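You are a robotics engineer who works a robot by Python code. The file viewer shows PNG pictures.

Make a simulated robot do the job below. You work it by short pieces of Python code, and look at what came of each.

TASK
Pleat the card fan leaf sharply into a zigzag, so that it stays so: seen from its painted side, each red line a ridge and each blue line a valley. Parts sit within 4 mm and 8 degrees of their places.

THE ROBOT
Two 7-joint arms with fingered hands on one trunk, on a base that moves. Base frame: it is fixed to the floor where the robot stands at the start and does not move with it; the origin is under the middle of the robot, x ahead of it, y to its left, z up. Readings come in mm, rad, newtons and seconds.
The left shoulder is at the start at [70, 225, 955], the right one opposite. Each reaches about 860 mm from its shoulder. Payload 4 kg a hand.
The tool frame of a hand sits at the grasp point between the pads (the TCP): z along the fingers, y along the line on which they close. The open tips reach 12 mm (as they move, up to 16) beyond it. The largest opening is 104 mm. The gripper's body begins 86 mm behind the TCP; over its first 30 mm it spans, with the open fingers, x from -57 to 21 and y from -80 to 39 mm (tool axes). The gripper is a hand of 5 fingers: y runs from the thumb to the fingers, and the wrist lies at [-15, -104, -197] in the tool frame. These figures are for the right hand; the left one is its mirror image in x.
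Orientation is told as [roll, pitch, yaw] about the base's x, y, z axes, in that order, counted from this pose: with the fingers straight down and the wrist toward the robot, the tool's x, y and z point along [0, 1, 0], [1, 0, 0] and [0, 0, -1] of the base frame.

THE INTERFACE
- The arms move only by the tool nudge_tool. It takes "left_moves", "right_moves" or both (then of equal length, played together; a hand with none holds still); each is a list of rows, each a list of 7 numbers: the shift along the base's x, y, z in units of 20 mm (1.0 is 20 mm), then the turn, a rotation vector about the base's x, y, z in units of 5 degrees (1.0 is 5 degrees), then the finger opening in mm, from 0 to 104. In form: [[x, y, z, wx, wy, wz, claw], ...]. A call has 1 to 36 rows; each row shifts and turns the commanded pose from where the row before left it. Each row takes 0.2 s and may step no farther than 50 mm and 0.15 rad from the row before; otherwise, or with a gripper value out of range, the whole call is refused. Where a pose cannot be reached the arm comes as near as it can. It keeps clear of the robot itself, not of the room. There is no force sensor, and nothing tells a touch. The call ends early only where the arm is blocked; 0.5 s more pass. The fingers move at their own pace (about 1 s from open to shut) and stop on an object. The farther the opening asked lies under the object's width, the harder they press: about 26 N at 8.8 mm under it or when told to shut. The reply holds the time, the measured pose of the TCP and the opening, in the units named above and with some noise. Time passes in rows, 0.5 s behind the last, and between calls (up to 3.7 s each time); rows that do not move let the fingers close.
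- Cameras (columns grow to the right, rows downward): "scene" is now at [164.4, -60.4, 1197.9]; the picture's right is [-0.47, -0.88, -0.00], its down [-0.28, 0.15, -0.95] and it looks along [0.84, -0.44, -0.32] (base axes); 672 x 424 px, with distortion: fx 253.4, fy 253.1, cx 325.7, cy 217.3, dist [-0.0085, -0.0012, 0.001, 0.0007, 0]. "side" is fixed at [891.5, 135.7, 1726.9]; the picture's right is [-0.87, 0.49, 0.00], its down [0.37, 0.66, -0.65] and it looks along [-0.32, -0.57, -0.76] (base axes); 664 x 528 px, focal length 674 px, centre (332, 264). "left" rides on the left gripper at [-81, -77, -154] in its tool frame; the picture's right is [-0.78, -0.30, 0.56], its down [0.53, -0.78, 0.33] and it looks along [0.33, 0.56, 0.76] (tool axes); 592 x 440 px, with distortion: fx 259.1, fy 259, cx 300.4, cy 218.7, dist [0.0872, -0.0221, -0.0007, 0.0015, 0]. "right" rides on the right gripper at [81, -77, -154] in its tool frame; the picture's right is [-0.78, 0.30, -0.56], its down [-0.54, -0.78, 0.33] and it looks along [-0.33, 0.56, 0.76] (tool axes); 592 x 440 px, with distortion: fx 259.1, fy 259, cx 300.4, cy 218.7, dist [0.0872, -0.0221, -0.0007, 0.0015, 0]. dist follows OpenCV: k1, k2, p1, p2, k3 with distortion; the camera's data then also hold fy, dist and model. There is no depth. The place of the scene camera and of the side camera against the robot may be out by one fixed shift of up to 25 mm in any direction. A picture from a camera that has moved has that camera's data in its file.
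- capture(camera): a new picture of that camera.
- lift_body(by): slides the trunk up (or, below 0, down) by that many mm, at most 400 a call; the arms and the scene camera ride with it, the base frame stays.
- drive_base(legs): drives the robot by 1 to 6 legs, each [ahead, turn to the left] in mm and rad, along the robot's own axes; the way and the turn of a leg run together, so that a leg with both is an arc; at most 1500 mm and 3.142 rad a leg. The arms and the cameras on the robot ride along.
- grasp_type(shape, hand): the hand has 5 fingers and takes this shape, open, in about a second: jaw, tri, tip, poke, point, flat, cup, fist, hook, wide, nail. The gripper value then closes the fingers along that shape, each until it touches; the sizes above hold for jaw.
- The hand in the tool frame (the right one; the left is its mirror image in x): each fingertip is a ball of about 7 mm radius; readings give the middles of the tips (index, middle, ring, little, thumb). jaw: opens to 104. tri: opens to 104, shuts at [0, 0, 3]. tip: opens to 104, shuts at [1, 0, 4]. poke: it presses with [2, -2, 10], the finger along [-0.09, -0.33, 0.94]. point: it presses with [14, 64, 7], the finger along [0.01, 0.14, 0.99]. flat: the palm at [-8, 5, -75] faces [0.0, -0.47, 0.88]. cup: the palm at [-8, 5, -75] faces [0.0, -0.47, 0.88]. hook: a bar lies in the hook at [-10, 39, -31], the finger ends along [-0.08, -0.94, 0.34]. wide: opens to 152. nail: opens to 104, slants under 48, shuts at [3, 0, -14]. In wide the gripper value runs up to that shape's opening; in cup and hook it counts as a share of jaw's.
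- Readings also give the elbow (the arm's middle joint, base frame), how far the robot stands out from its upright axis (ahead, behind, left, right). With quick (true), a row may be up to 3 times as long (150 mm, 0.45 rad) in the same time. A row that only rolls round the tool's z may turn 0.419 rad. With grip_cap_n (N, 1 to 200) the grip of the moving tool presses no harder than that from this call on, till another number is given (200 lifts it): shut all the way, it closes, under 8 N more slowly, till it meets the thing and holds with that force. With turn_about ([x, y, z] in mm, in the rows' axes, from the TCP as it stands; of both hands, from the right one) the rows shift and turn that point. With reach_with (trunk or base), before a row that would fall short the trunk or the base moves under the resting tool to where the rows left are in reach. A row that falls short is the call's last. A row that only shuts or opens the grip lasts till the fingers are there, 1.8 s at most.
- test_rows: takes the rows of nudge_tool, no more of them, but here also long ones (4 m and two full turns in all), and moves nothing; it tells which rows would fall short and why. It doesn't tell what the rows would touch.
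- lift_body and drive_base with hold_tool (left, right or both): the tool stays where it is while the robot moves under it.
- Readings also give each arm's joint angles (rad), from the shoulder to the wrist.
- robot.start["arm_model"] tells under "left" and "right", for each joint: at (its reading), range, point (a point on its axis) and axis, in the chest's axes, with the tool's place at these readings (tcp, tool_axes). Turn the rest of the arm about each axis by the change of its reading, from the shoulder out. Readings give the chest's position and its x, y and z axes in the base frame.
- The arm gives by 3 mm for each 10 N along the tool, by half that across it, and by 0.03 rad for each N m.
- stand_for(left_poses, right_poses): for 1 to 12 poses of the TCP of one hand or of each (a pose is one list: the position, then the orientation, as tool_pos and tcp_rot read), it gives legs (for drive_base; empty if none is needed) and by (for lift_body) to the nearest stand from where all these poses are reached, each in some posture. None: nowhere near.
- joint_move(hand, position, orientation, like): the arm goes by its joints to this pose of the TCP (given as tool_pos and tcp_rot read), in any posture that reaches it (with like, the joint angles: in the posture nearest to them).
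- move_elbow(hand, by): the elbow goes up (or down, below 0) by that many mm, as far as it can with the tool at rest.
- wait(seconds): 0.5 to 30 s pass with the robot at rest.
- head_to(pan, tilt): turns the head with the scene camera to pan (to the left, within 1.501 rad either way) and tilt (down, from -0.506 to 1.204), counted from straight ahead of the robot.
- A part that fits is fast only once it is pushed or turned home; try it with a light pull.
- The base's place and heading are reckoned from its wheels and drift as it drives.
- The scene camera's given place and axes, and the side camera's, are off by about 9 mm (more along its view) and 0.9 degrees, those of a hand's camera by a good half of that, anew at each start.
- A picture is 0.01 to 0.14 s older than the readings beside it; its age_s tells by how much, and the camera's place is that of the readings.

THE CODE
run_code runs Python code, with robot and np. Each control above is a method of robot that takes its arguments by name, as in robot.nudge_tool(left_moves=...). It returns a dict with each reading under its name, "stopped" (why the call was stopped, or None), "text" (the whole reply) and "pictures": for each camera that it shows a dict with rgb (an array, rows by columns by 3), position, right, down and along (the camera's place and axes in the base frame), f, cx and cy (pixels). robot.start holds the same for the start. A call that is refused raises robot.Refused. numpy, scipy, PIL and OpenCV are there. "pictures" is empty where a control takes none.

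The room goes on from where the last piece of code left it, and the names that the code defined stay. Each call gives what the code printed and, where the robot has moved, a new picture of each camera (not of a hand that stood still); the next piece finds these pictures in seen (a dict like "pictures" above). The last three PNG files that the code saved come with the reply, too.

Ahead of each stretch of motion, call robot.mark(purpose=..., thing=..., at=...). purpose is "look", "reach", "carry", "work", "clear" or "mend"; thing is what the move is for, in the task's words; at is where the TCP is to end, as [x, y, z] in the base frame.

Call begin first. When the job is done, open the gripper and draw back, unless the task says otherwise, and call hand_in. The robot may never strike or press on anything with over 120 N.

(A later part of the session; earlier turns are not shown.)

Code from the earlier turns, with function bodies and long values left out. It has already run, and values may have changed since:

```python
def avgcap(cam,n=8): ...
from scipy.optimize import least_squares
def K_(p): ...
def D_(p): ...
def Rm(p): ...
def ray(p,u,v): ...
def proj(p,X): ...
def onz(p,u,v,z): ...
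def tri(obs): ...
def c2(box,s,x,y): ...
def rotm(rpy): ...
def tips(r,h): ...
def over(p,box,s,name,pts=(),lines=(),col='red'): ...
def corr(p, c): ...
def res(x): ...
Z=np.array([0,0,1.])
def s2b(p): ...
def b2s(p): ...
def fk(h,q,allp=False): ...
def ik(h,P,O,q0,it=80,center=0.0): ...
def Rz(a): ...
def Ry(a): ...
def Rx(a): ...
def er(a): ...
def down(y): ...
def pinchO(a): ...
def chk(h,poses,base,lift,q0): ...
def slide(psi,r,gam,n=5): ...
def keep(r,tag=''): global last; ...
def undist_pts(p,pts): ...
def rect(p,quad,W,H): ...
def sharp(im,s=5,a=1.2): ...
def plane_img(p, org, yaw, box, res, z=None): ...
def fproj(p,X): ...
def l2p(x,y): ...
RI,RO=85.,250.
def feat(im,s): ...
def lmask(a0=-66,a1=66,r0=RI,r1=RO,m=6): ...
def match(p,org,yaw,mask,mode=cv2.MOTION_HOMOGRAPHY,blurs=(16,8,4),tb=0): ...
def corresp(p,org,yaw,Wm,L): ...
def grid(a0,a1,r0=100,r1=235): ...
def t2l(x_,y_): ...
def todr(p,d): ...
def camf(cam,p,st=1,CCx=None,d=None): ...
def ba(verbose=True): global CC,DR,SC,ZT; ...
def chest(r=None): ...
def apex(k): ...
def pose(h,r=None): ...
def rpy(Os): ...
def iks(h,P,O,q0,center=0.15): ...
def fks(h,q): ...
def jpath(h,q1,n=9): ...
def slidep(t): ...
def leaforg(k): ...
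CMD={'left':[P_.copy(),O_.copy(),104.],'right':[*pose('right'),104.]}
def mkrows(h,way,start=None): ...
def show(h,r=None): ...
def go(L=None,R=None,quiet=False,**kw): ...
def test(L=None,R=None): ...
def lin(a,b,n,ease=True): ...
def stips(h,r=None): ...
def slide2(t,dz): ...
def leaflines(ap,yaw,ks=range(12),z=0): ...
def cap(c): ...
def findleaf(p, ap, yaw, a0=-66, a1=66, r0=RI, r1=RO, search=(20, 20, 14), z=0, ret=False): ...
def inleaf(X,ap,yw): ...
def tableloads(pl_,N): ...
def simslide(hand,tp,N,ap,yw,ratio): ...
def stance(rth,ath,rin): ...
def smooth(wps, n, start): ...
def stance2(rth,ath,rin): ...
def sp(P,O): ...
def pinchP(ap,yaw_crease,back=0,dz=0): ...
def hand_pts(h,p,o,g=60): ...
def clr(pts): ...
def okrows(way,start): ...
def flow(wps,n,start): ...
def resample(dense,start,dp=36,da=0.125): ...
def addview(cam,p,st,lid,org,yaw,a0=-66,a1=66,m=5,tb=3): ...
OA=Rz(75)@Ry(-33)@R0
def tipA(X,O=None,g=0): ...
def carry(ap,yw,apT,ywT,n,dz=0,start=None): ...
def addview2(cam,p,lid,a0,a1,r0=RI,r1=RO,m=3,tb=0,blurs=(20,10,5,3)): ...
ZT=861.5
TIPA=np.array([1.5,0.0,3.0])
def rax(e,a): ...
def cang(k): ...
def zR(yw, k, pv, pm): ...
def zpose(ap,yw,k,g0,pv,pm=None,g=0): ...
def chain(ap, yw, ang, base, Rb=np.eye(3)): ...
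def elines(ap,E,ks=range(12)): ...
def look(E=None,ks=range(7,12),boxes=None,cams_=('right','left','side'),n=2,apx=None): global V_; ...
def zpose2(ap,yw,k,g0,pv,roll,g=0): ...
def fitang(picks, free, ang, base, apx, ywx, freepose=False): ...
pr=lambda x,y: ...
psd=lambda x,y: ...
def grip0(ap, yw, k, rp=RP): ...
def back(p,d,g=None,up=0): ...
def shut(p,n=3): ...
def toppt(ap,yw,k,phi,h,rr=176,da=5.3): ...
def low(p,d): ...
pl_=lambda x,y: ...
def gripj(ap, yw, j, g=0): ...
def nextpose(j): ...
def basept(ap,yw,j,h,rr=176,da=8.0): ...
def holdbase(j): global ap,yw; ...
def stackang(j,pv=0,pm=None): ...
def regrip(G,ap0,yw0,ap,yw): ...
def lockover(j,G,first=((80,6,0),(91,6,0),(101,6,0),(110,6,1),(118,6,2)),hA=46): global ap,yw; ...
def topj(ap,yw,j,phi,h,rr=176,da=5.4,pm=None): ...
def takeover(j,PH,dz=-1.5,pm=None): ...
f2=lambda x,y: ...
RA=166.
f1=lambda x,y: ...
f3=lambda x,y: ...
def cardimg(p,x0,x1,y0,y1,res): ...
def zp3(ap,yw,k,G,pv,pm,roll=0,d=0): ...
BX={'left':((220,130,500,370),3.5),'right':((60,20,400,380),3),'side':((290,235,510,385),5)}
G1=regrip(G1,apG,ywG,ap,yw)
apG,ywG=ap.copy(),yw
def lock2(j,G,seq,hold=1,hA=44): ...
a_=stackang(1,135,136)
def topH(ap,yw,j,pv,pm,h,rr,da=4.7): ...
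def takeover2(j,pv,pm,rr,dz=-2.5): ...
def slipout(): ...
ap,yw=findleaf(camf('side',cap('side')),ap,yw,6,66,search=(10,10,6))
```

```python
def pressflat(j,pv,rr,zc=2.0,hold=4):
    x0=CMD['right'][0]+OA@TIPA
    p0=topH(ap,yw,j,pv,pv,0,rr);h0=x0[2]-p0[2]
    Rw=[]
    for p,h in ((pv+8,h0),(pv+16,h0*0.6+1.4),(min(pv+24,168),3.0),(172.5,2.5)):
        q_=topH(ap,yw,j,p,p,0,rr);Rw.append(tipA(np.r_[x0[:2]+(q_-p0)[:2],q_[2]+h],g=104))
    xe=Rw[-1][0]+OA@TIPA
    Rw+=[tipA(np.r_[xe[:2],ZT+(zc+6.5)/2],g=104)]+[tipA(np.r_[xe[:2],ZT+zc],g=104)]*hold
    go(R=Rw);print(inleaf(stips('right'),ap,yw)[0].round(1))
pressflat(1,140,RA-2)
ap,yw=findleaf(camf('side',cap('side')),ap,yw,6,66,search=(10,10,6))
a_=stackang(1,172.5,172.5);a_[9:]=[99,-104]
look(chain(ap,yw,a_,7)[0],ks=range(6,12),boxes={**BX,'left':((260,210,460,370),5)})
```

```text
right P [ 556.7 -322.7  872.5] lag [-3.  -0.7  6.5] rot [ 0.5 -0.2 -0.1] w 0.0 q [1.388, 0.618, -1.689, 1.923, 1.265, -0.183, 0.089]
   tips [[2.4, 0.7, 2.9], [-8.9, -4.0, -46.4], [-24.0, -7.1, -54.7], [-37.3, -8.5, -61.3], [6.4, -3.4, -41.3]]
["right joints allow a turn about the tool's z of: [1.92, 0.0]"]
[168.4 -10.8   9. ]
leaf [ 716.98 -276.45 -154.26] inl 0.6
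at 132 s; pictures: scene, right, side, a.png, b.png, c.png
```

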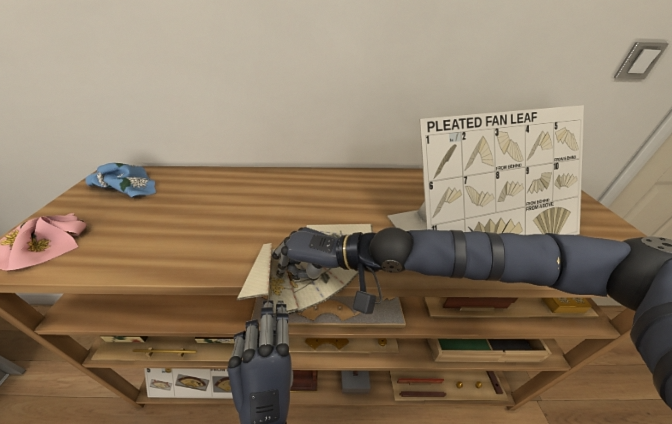

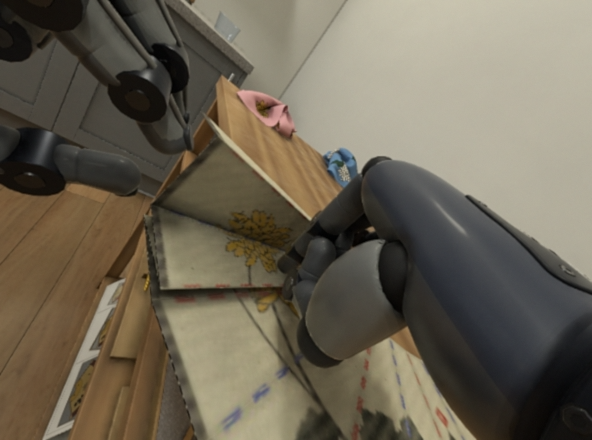

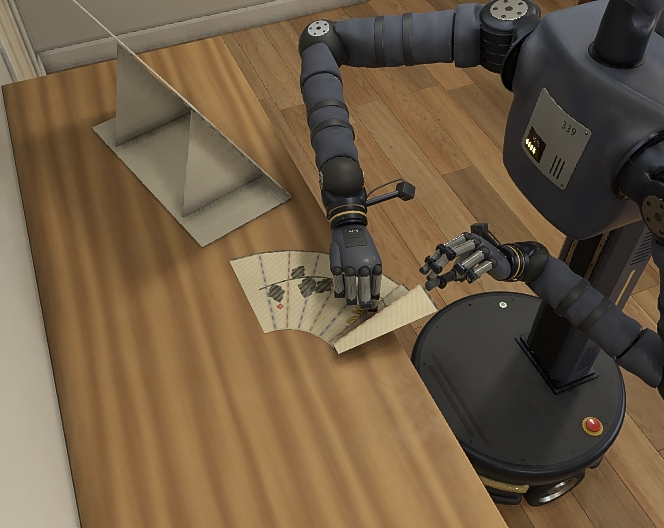

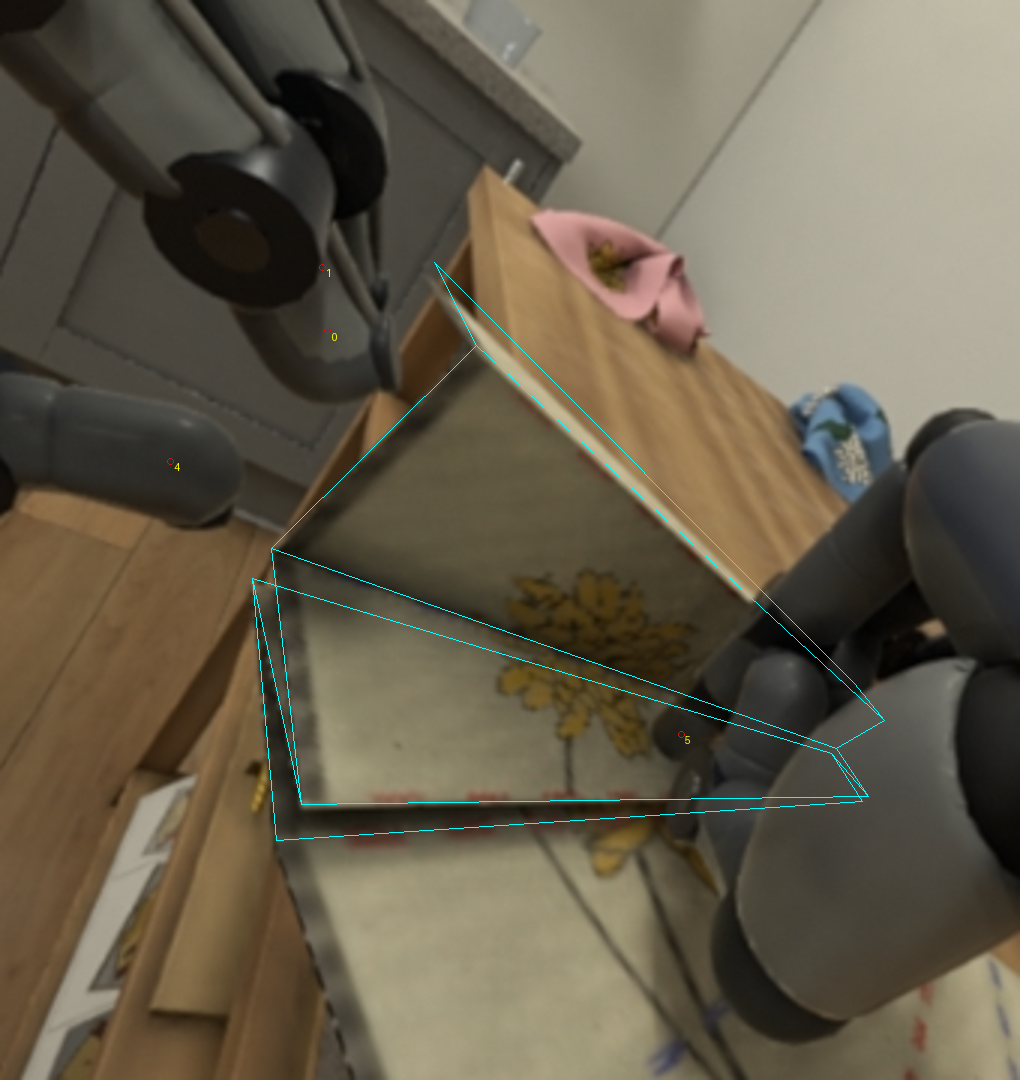

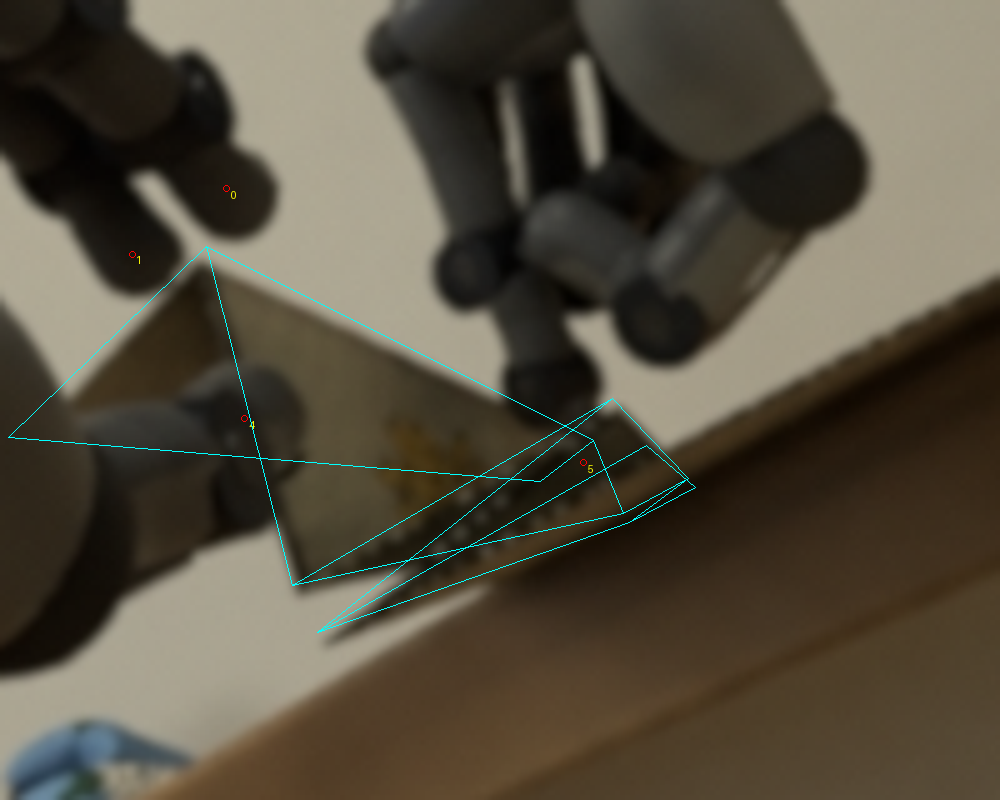

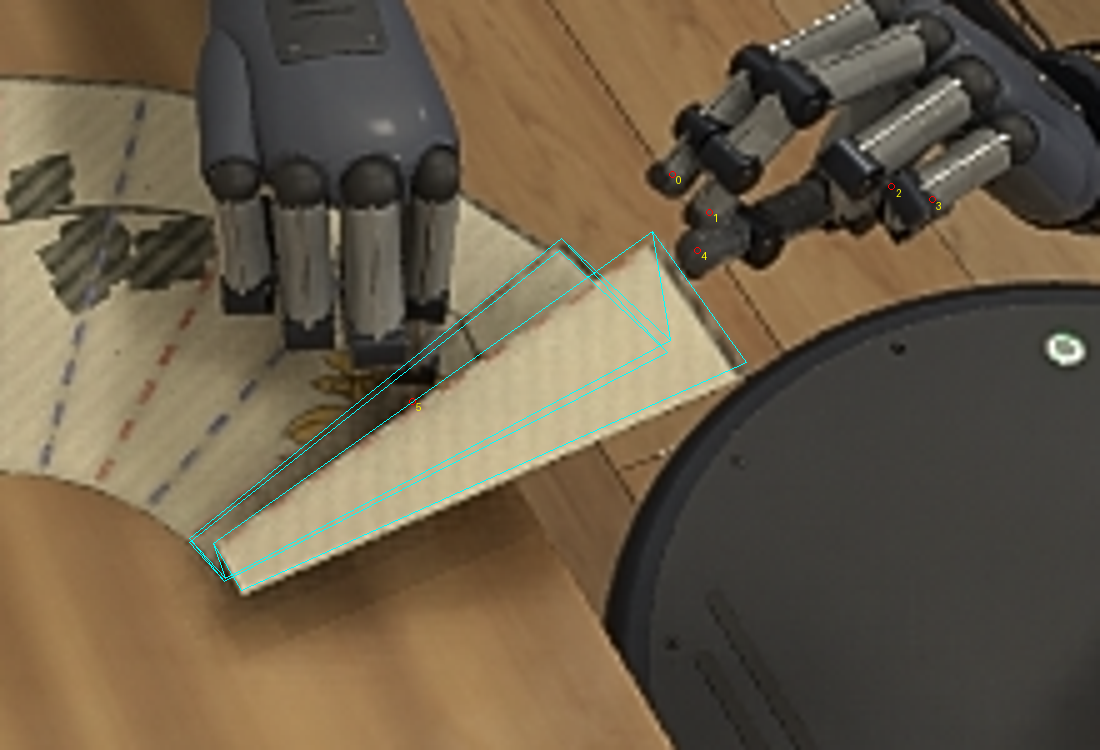

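```python
def release(j,rr,path=((168,170),(155,160),(138,146),(120,132),(104,121),(92,114)),hold=True,da=6.5):
    global ap,yw
    x0=CMD['right'][0]+OA@TIPA;p0=topH(ap,yw,j,172.5,172.5,0,rr);off=np.r_[(x0-p0)[:2],0]
    Rw=[tipA(topH(ap,yw,j,pv,pm,4.0+i*0.6,rr)+off,g=104) for i,(pv,pm) in enumerate(path)]
    xl=Rw[-1][0]+OA@TIPA;xb=basept(ap,yw,j,0,rr=rr,da=da);top=np.r_[xl[:2],ZT+50]
    robot.mark(purpose="clear",thing="pleat %d of the fan leaf"%(j+1),at=s2b(tipA(xb+Z*20)[0]).round(0).tolist())
    Rw+=flow([tipA(top*0.85+np.r_[xb[:2],top[2]]*0.15,g=104),tipA(xb+Z*46,g=104),tipA(xb+Z*22,g=104)],7,Rw[-1])
    go(R=Rw)
release(1,RA-2)
ap,yw=findleaf(camf('side',cap('side')),ap,yw,18,66,search=(10,10,6))
a_=stackang(1,86,112);a_[9:]=[99,-104]
look(chain(ap,yw,a_,7)[0],ks=range(6,12),boxes={**BX,'left':((200,170,460,370),4)})
```

```text
right P [ 556.5 -318.9  883.9] lag [-2.5 -0.1 -2.1] rot [ 0.2  0.  -0.1] w 0.0 q [1.405, 0.613, -1.655, 1.939, 1.267, -0.232, 0.119]
   tips [[3.4, 0.3, 2.9], [-8.9, -4.0, -46.4], [-24.0, -7.1, -54.7], [-37.3, -8.5, -61.3], [6.4, -3.4, -41.3]]
["right joints allow a turn about the tool's z of: [1.92, 0.0]"]
leaf [ 715.76 -275.77 -154.04] inl 0.7
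at 135 s; pictures: scene, right, side, a.png, b.png, c.png
```

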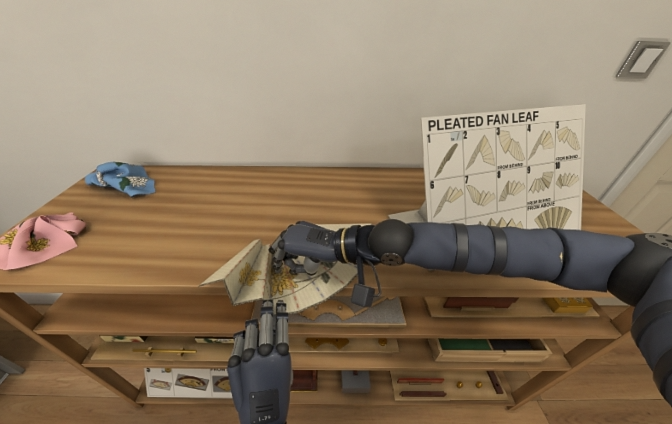

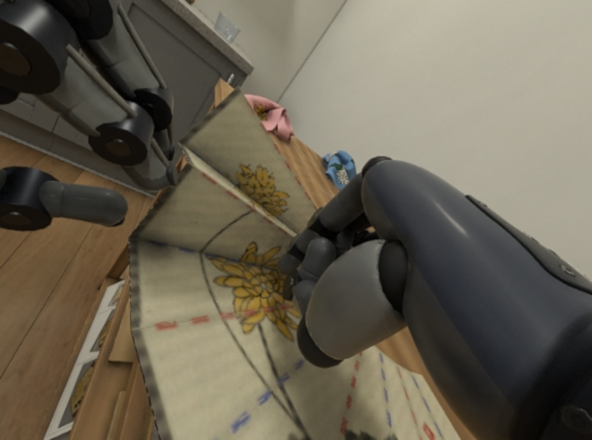

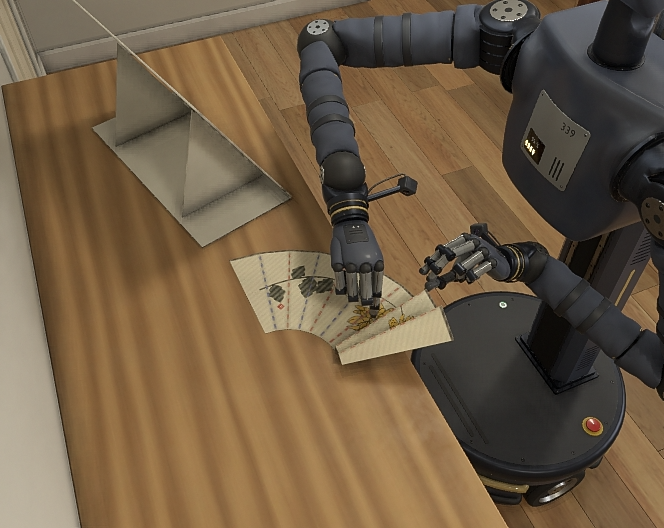

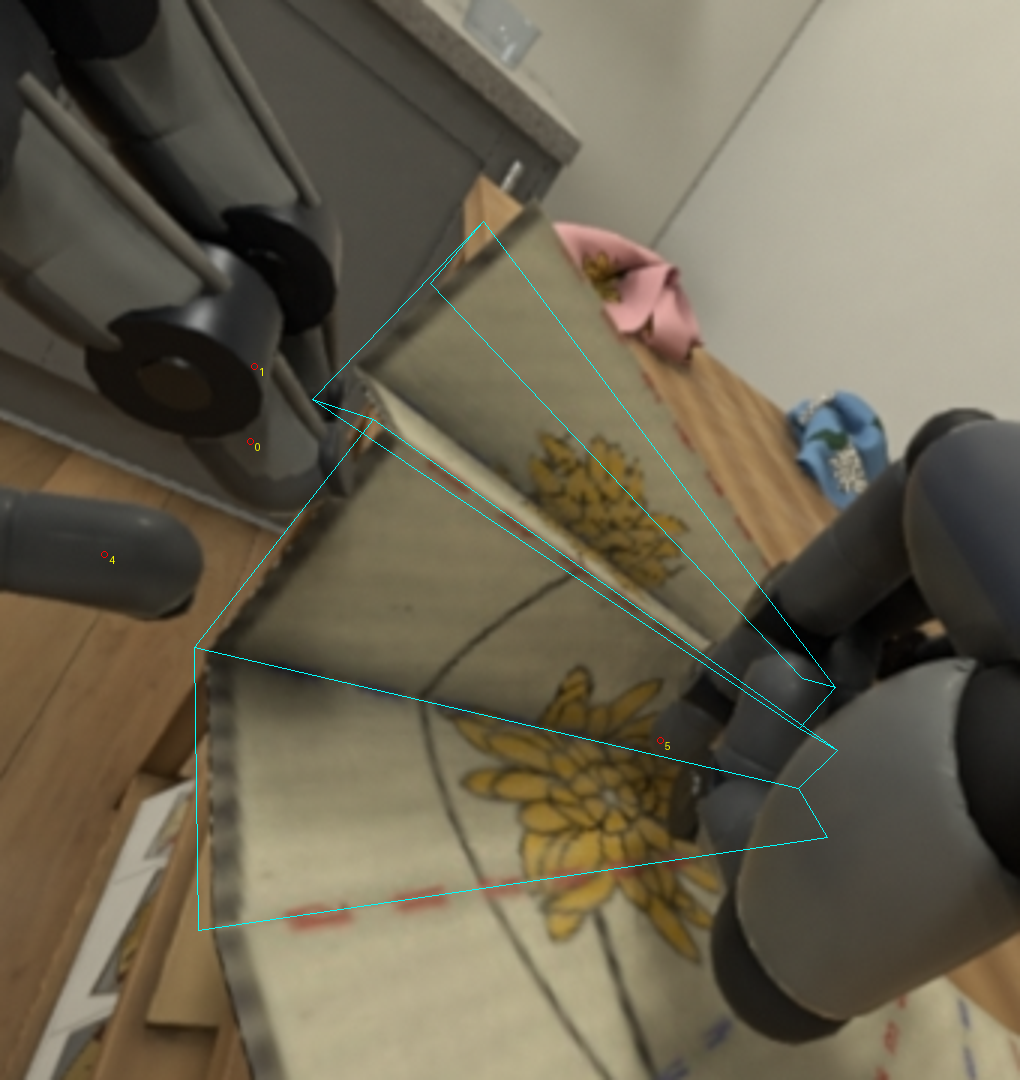

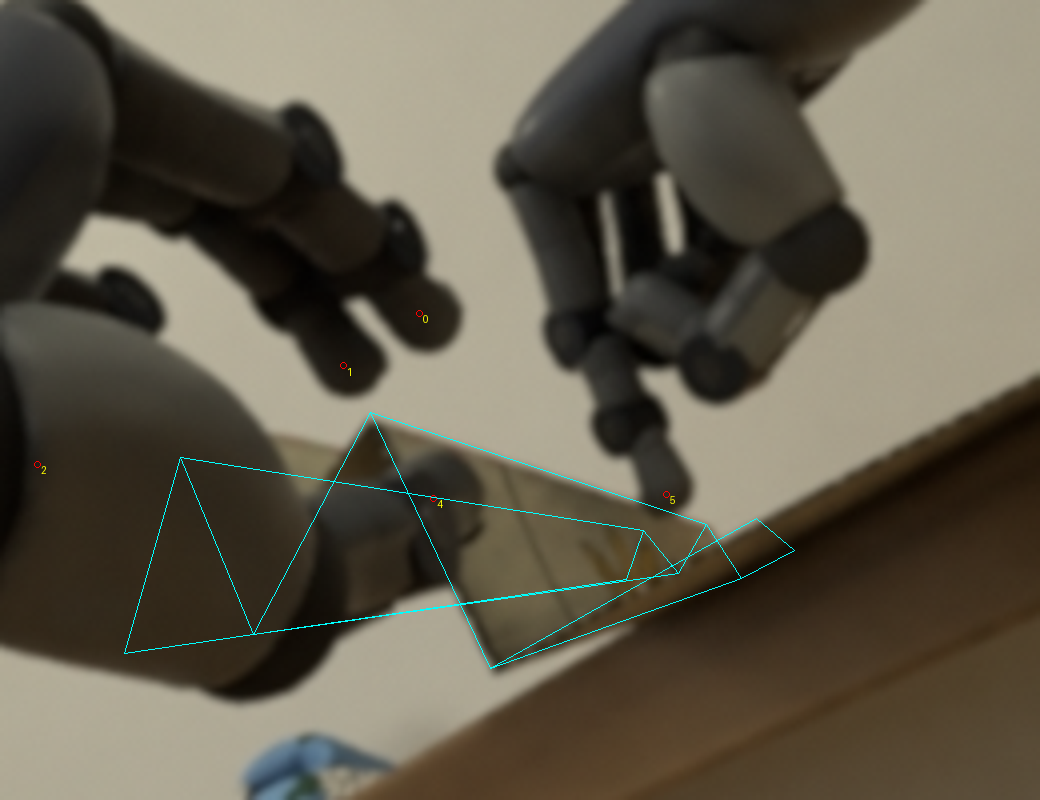

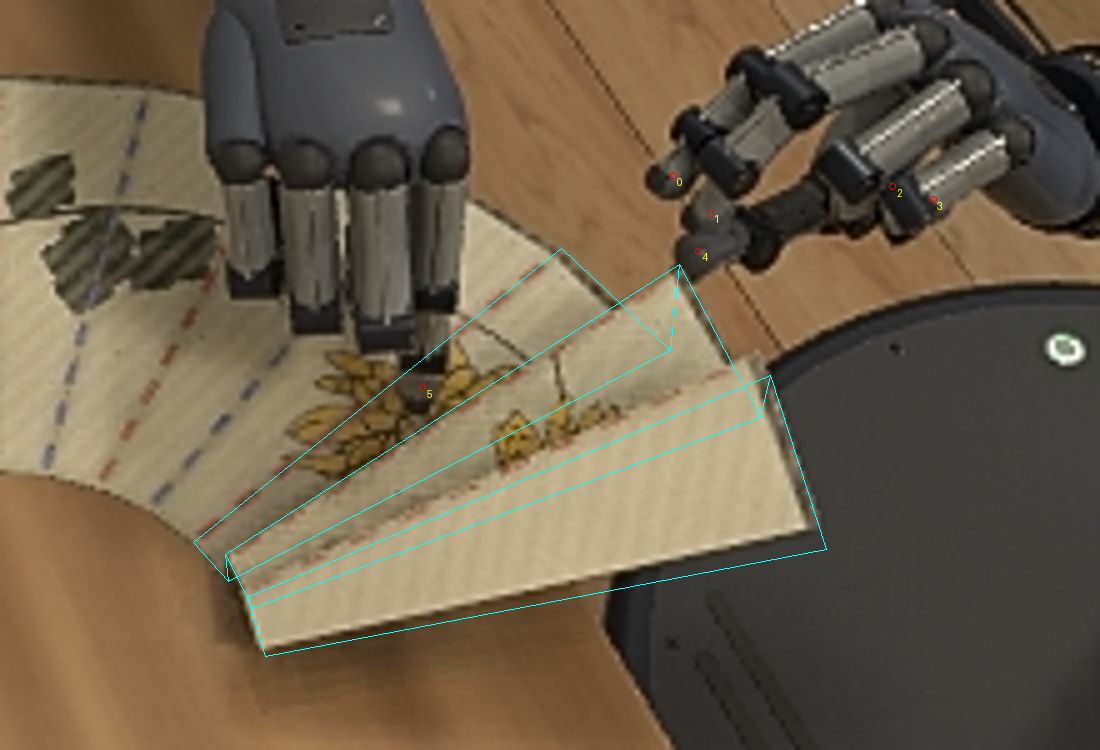

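```python
f1=lambda x,y:c2((200,170),4,x,y);f2=lambda x,y:c2((290,235),5,x,y);f3=lambda x,y:c2((60,20),3,x,y)
pk=[(V_['left'],8,RO,f1(372,418)),(V_['left'],7,RO,f1(497,672)),
(V_['side'],8,RO,f2(680,266)),(V_['side'],10,RO,f2(760,355)),(V_['side'],11,RO,f2(818,523)),(V_['side'],11,RI,f2(264,652)),(V_['side'],6,RO,f2(561,250)),
(V_['right'],8,RO,f3(393,420)),(V_['right'],9,RO,f3(352,368)),(V_['right'],10,RO,f3(535,199)),(V_['right'],7,RO,f3(205,654)),(V_['right'],6,RO,f3(213,935))]
a_,ap_,Rb_=fitang(pk,[7,8,9,10],a_,7,ap,yw,freepose=1.0)
def levers(ap,yw,a,base,Rb=np.eye(3)):
    # gravity moment on each hinge left of the base, in units of (panel weight x 38 mm), + closes a valley
    E,Rs=chain(ap,yw,a,base,Rb);out={}
    for k in range(base,11):
        out[k]=float(sum(np.dot(np.cross(181*(E[i-1]+E[i])/2,-Z),-E[k]) for i in range(k+1,12))/38)
    return out
print(levers(ap_,yw,a_,7,Rb_))
```

```text
angles [ 8.410e+01 -9.900e+01  9.570e+01 -1.206e+02  1.800e+00  2.000e-01
 -6.000e-01  1.000e-01  1.000e-01  1.000e-01] res [-0.3 -0.2  0.1 -1.4 -0.8  0.9 -1.   0.1 -0.7  0.4 -1.3 -0.3 -1.1  0.2
 -3.2  0.9 -0.1 -0.8 -1.  -0.3  0.2 -0.6 -0.  -0.2]
{7: -3.3087699473408936, 8: -2.906626927378205, 9: -0.6507456402587906, 10: -0.3419164640725832}
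at 135 s; pictures: none, as the robot has not moved
```

```python
def reclose(j,pv0,pm0,rr,da=4.5,zc=3.0):
    x0=CMD['right'][0]+OA@TIPA
    def pt(pv,pm,h):
        k=9-2*j;n=zR(yw,k,pv,pm)@Z
        return topH(ap,yw,j,pv,pm,0,rr,da)+n*6.0+Z*(h-2.5)
    a=pt(pv0,pm0,0)
    Rw=flow([tipA(np.r_[x0[:2]*0.85+a[:2]*0.15,ZT+48],g=104),tipA(np.r_[a[:2],ZT+50],g=104),tipA(a+Z*2,g=104)],8,CMD['right'])
    for pv,pm in ((pv0+4,pm0+11),(100,122),(114,133),(129,144),(144,155),(158,164),(170,171)):
        if pv>pv0: Rw.append(tipA(pt(pv,pm,0),g=104))
    xe=pt(172.5,172.5,0);Rw+=[tipA(np.r_[xe[:2],ZT+zc+2],g=104),tipA(np.r_[xe[:2],ZT+zc],g=104)]
    return Rw
robot.mark(purpose="work",thing="second pleat of the fan leaf",at=s2b(tipA(topH(ap,yw,1,172.5,172.5,0,172))[0]).round(0).tolist())
Rw=reclose(1,84,99,172)
pg=gripj(ap,yw,2);pg=(pg[0]-Z*3+Z*0,pg[1],24)
pg=(grip0(ap,yw,6,rp=233)[0]+Z*2.5,grip0(ap,yw,6)[1],24)
r=go(L=lin(CMD['left'],back(pg,34),len(Rw)),R=Rw)
ap,yw=findleaf(camf('side',cap('side')),ap,yw,18,66,search=(10,10,6));print(inleaf(stips('right'),ap,yw)[0].round(1))
a_=stackang(1,172.5,172.5);a_[9:]=[99,-104]
look(chain(ap,yw,a_,7)[0],ks=range(6,12),boxes={**BX,'left':((220,170,460,370),4)})
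```

```text
left P [ 452.4 -342.2  864.7] lag [-1.5 -0.8  1.2] rot [-0.2 -0.1  0.1] w 22.9 q [-0.099, 0.326, -1.131, 1.951, 0.97, 1.421, -1.506]
   tips [[-8.5, 17.5, 3.8], [8.3, 19.0, 3.5], [24.8, -6.3, -54.9], [35.9, -7.8, -61.9], [0.1, -19.9, 2.7]]
right P [ 547.8 -324.3  873.9] lag [-3.3 -1.   6.9] rot [ 0.3 -0.3 -0.1] w 0.0 q [1.361, 0.632, -1.655, 1.958, 1.194, -0.22, 0.147]
   tips [[1.7, 3.0, 4.0], [-8.9, -4.0, -46.4], [-24.0, -7.1, -54.7], [-37.3, -8.5, -61.3], [6.5, -1.5, -41.1]]
["left joints allow a turn about the tool's z of: [1.222, -1.745]", "right joints allow a turn about the tool's z of: [1.92, 0.0]"]
leaf [ 710.54 -298.14 -162.28] inl 0.48
[164.5 -10.3  10.7]
at 139 s; pictures: scene, right, left, side, a.png, b.png, c.png
```

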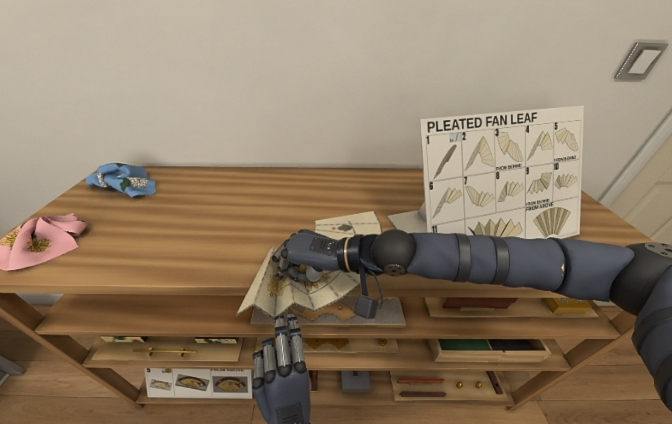

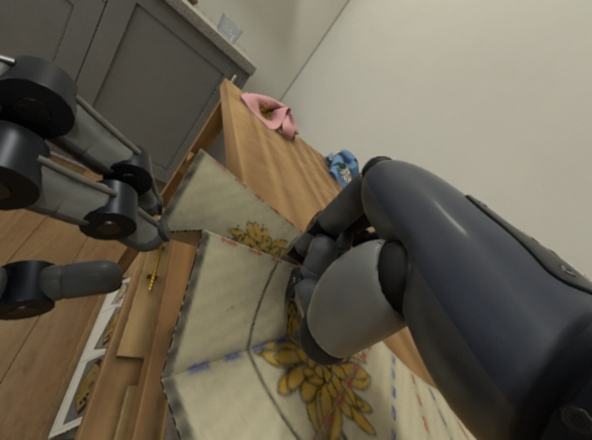

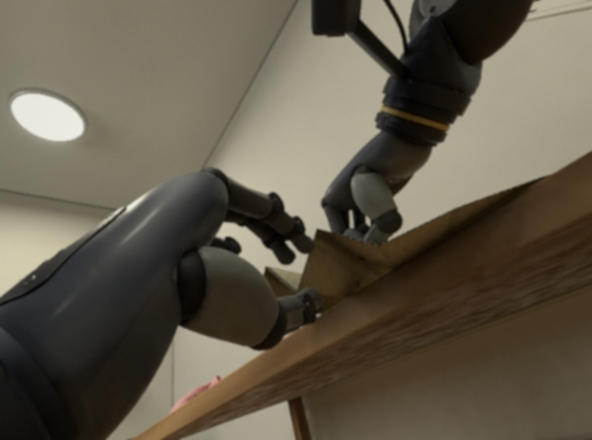

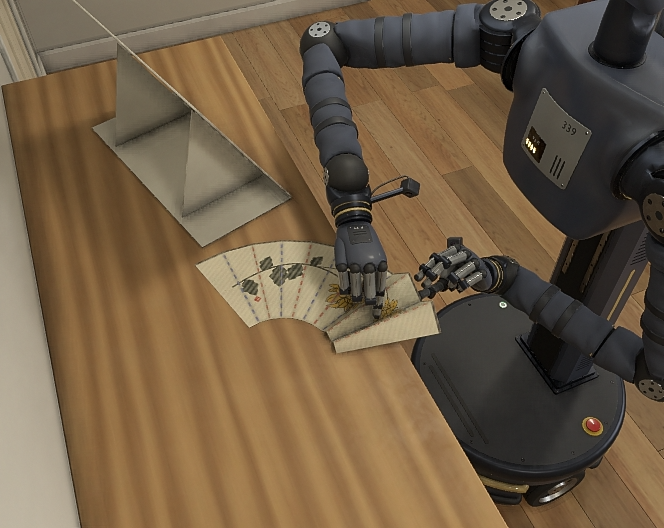

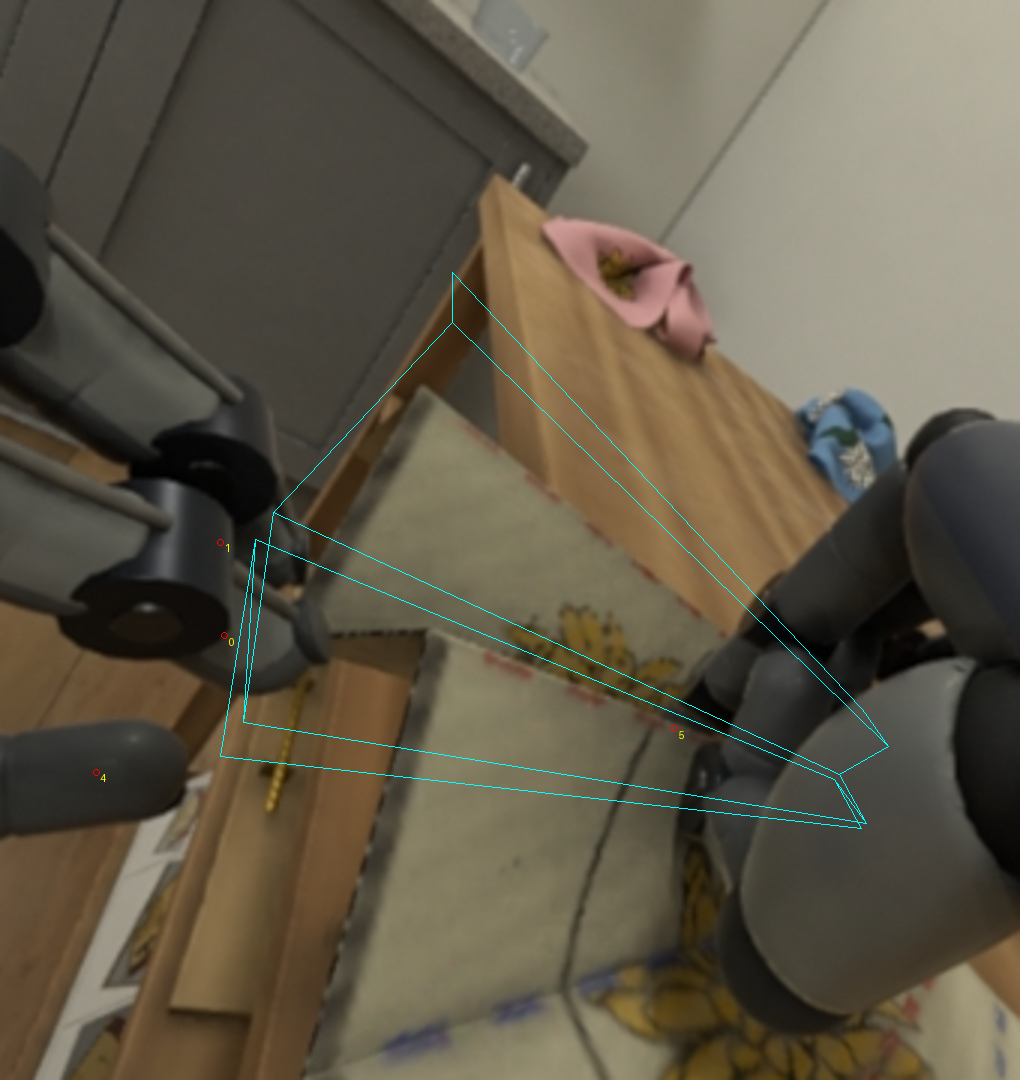

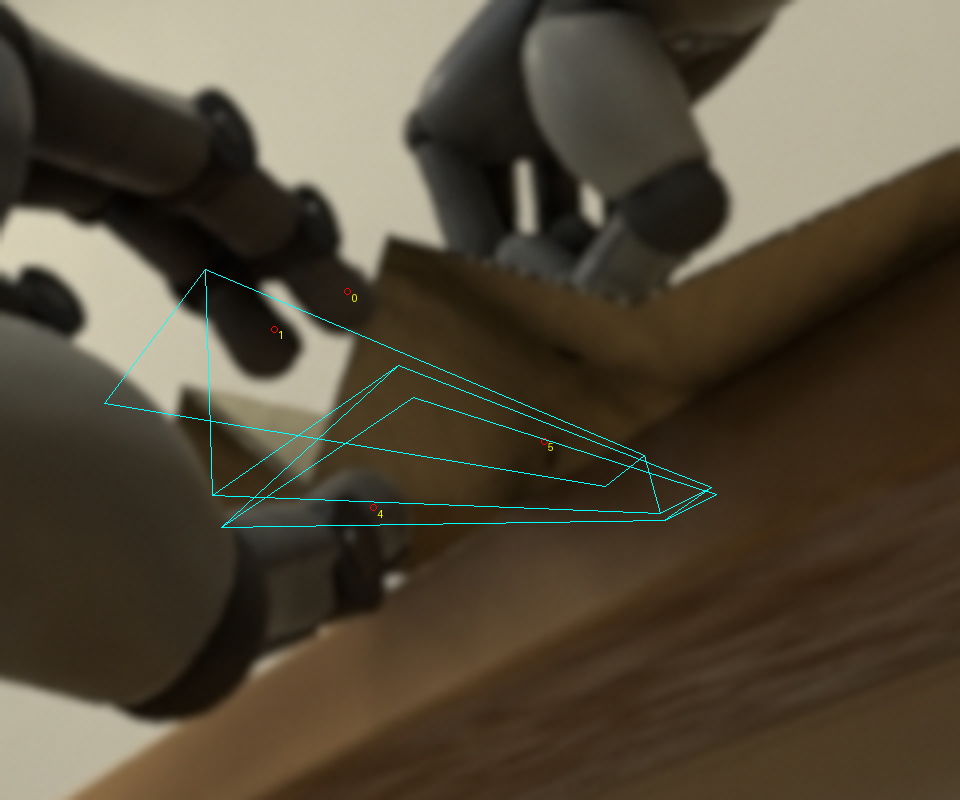

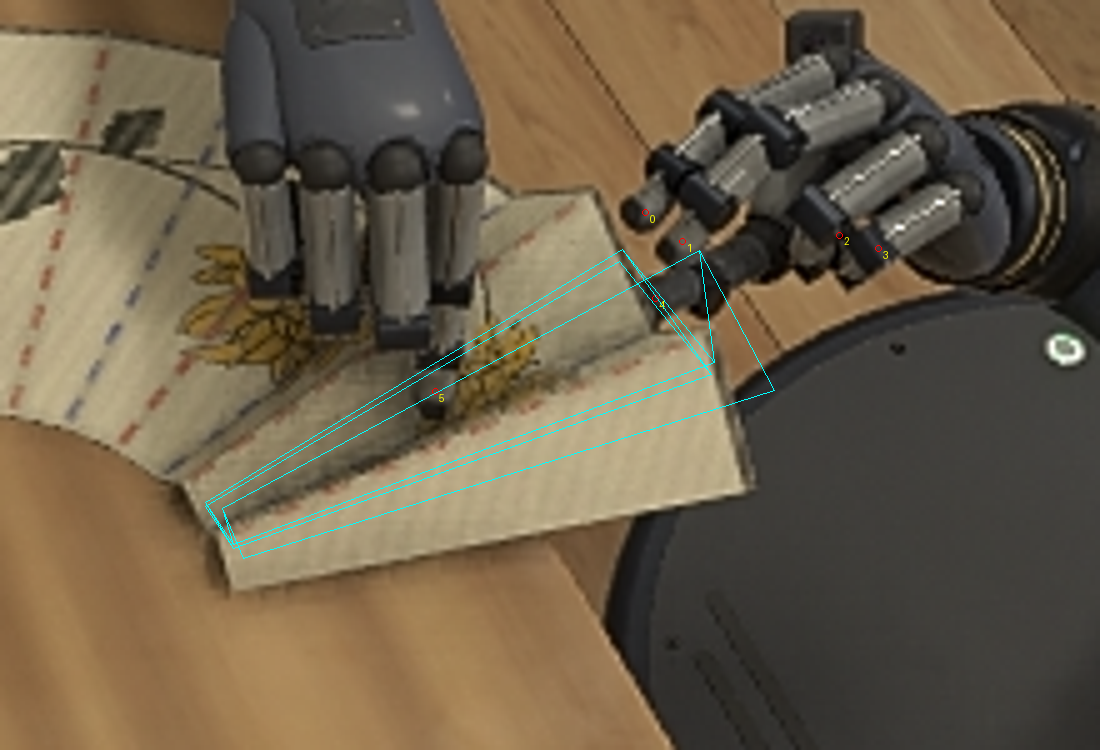

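```python
import inspect
names=['go','test','lin','flow','resample','show','pose','stips','inleaf','cap','camf','findleaf','chain','stackang','look','c2','fitang','topH','tipA','grip0','zpose','zp3','back','shut','carry','nextpose','basept','holdbase','lock2','regrip','takeover2','slipout','pressflat','release','levers','reclose']
names=['go','test','lin','flow','resample','show','pose','stips','inleaf','cap','camf','zR','pinchO','er','over','elines','tips','avgcap']
from PIL import Image
ps=cap('side');pc=cap('scene');pr=cap('right');pl=cap('left')
Image.fromarray(ps['rgb']).crop((200,200,560,500)).resize((1260,1050),Image.BICUBIC).save('a.png')
Image.fromarray(pc['rgb']).crop((150,130,520,400)).resize((1295,945),Image.BICUBIC).save('b.png')
Image.fromarray(np.hstack([pl['rgb'],pr['rgb']])).resize((1776,660),Image.BICUBIC).save('c.png')
print(ap,yw)
```

```text
[ 710.54419825 -298.1428265   861.5       ] -162.2767928041434
at 139 s; pictures: a.png, b.png, c.png
```

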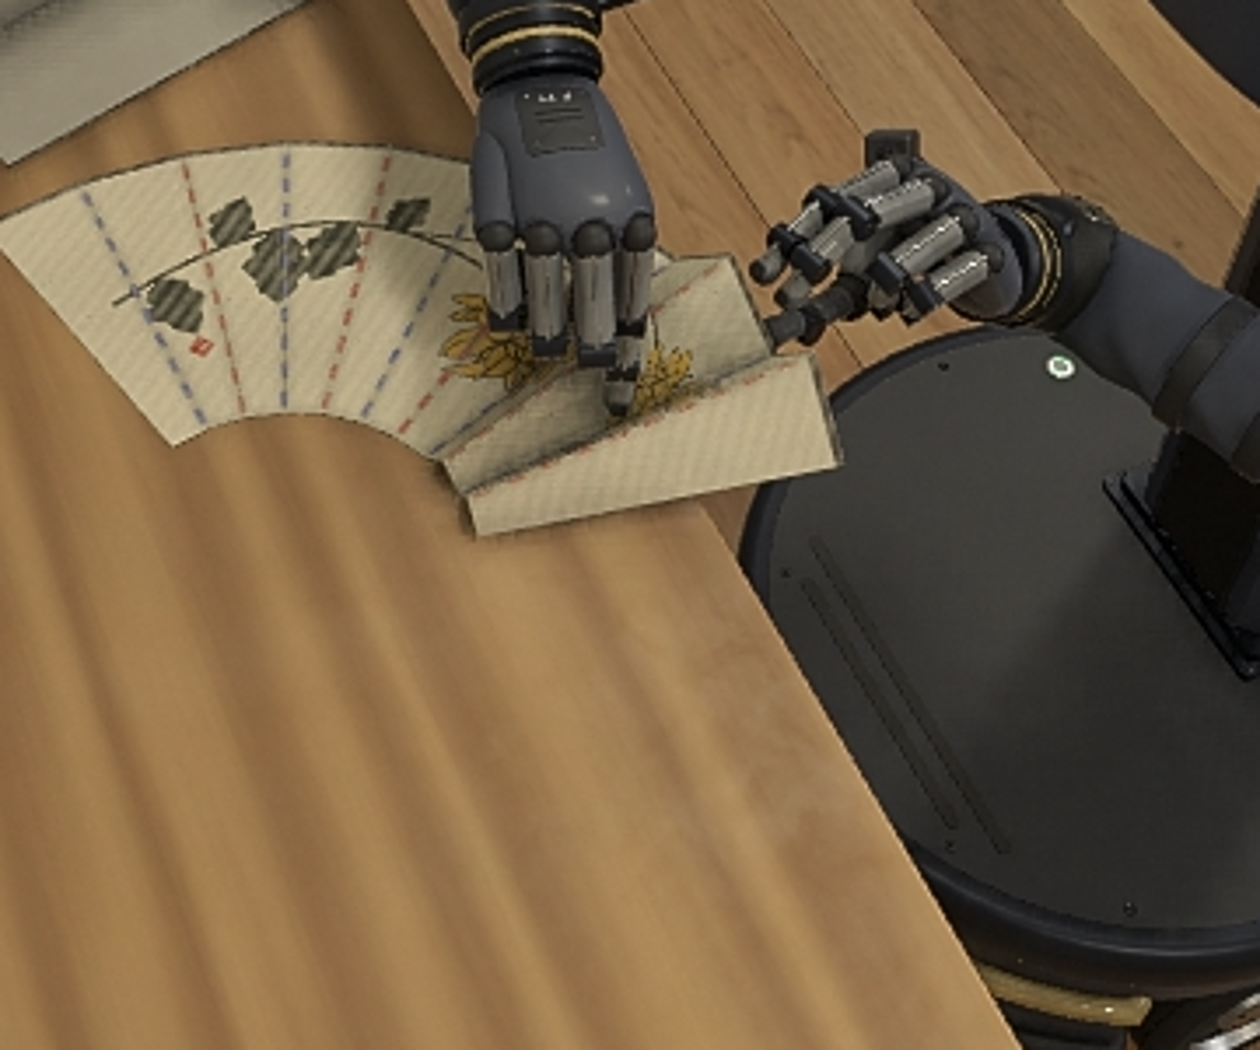

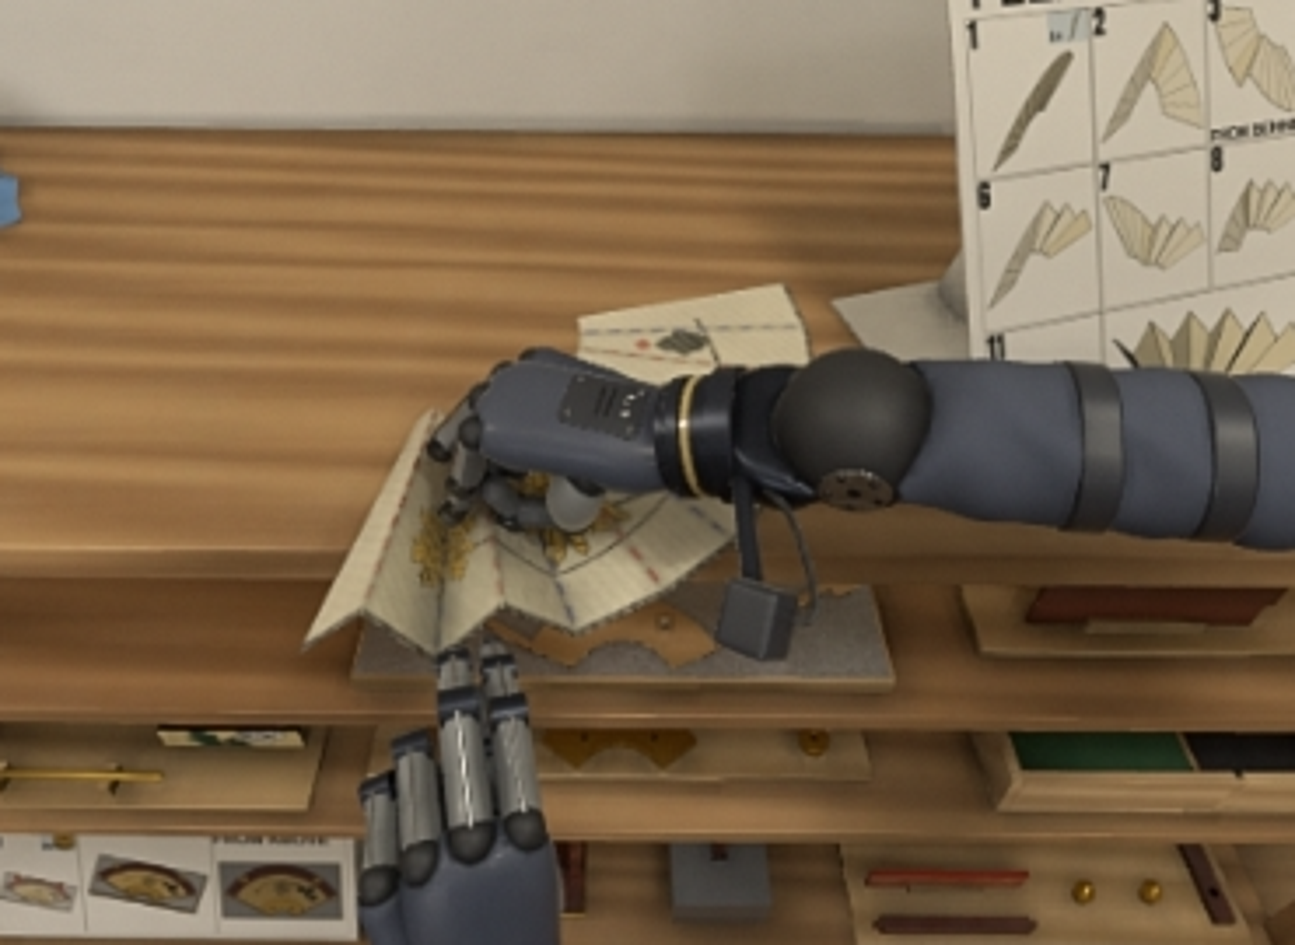

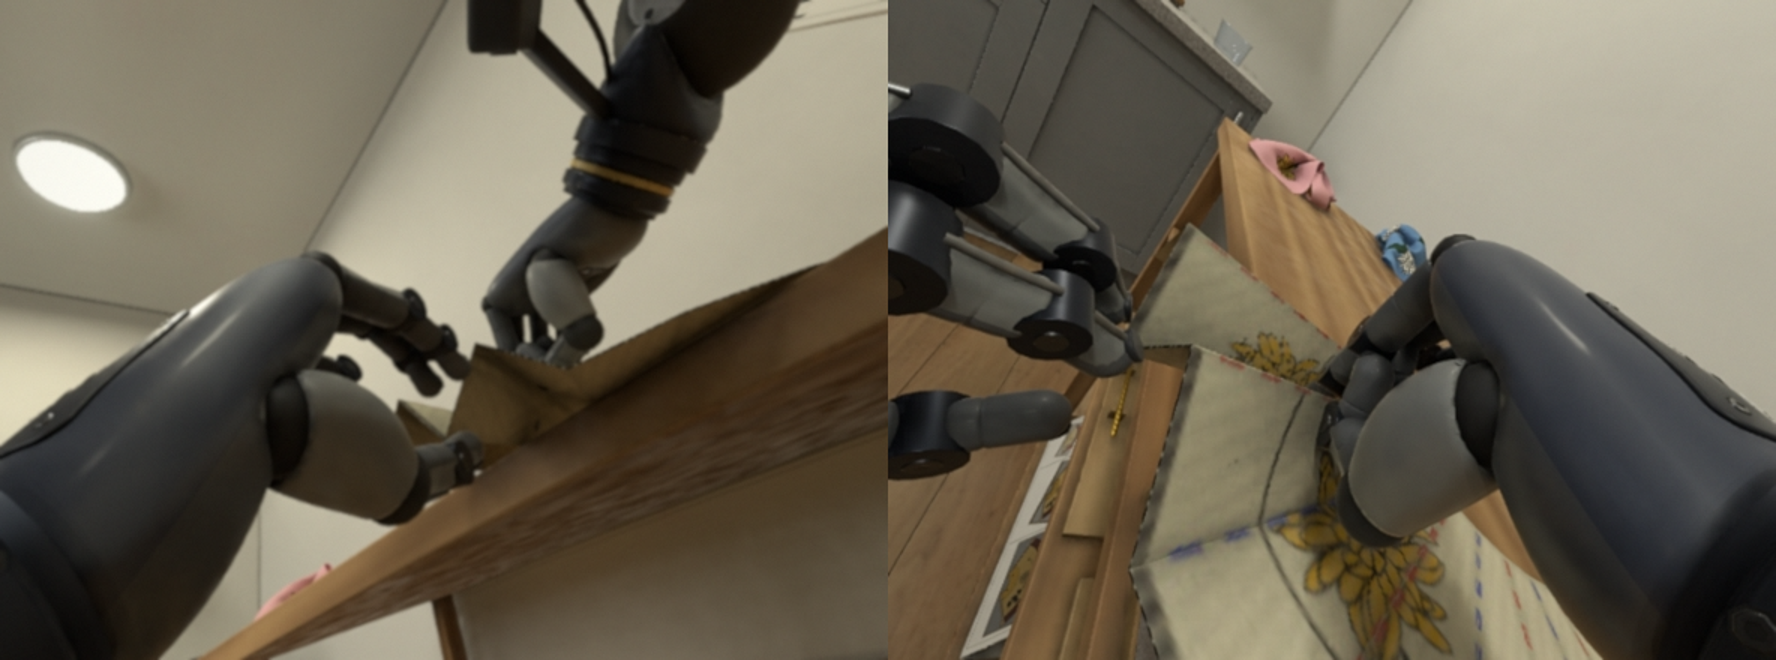

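```python
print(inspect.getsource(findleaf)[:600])
pS=camf('side',avgcap('side',3))
def unproj(p,uv,z):
    s=least_squares(lambda x:fproj(p,s2b(np.r_[x,z]))[0]-np.array(uv),[700,-300]);return s.x
bx=(200,200,560,500)
A=[unproj(pS,c2(bx,3.5,*xy),ZT) for xy in ((286,148),(284,412),(80,187),(204,425),(175,445),(10,165))]
print(np.round(A,1))
d=A[0]-A[1];a3=np.degrees(np.arctan2(d[1],d[0]));apg=A[1]-d/np.linalg.norm(d)*85
print(apg,a3-cang(3))
ap,yw=findleaf(pS,np.r_[apg,ZT],a3-cang(3),6,66,search=(10,10,4))
print(inleaf(stips('right'),ap,yw).round(1));print(inleaf(stips('left'),ap,yw).round(1))
show('left');show('right')
```

```text
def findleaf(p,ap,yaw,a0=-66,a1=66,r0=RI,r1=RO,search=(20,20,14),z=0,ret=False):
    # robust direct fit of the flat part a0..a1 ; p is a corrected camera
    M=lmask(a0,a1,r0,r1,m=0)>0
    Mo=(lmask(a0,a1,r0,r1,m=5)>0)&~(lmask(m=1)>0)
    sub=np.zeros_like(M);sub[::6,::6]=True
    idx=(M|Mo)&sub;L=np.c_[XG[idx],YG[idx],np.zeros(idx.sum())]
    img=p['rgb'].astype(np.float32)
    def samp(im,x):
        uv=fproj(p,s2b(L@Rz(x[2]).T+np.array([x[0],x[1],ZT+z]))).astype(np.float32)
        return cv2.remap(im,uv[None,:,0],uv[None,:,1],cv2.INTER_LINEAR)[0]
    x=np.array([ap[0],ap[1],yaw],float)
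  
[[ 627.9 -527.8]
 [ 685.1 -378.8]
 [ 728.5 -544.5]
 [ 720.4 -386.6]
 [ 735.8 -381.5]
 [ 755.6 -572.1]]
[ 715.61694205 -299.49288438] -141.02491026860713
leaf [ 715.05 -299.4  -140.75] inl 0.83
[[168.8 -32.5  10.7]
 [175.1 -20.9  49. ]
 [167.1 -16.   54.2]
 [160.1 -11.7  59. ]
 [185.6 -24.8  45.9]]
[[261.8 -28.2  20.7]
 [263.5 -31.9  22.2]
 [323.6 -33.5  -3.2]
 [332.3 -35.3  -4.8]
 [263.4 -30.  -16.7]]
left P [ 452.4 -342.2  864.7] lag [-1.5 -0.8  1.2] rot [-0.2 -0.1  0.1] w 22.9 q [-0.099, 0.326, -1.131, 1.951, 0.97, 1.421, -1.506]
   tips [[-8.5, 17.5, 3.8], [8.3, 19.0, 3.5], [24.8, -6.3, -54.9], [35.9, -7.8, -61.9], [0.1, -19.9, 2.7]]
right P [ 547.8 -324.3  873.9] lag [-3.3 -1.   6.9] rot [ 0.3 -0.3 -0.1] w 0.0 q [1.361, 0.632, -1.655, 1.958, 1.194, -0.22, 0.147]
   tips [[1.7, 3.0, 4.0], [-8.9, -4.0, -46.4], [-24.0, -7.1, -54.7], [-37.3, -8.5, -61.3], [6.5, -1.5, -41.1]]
at 139 s; pictures: none, as the robot has not moved
```

```python
a=np.zeros(11);a[7]=38;a[8]=-76;a[9]=101;a[10]=-101
E,Rs=chain(ap,yw,a,7)
BX1={'right':((100,120,400,440),3.2),'left':((230,160,560,400),3.5),'side':((300,250,460,370),7),'scene':((220,220,400,330),6)}
look(E,range(6,12),boxes=BX1,cams_=('right','scene','side'),n=3)
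```

```text
at 139 s; pictures: a.png, b.png, c.png
```

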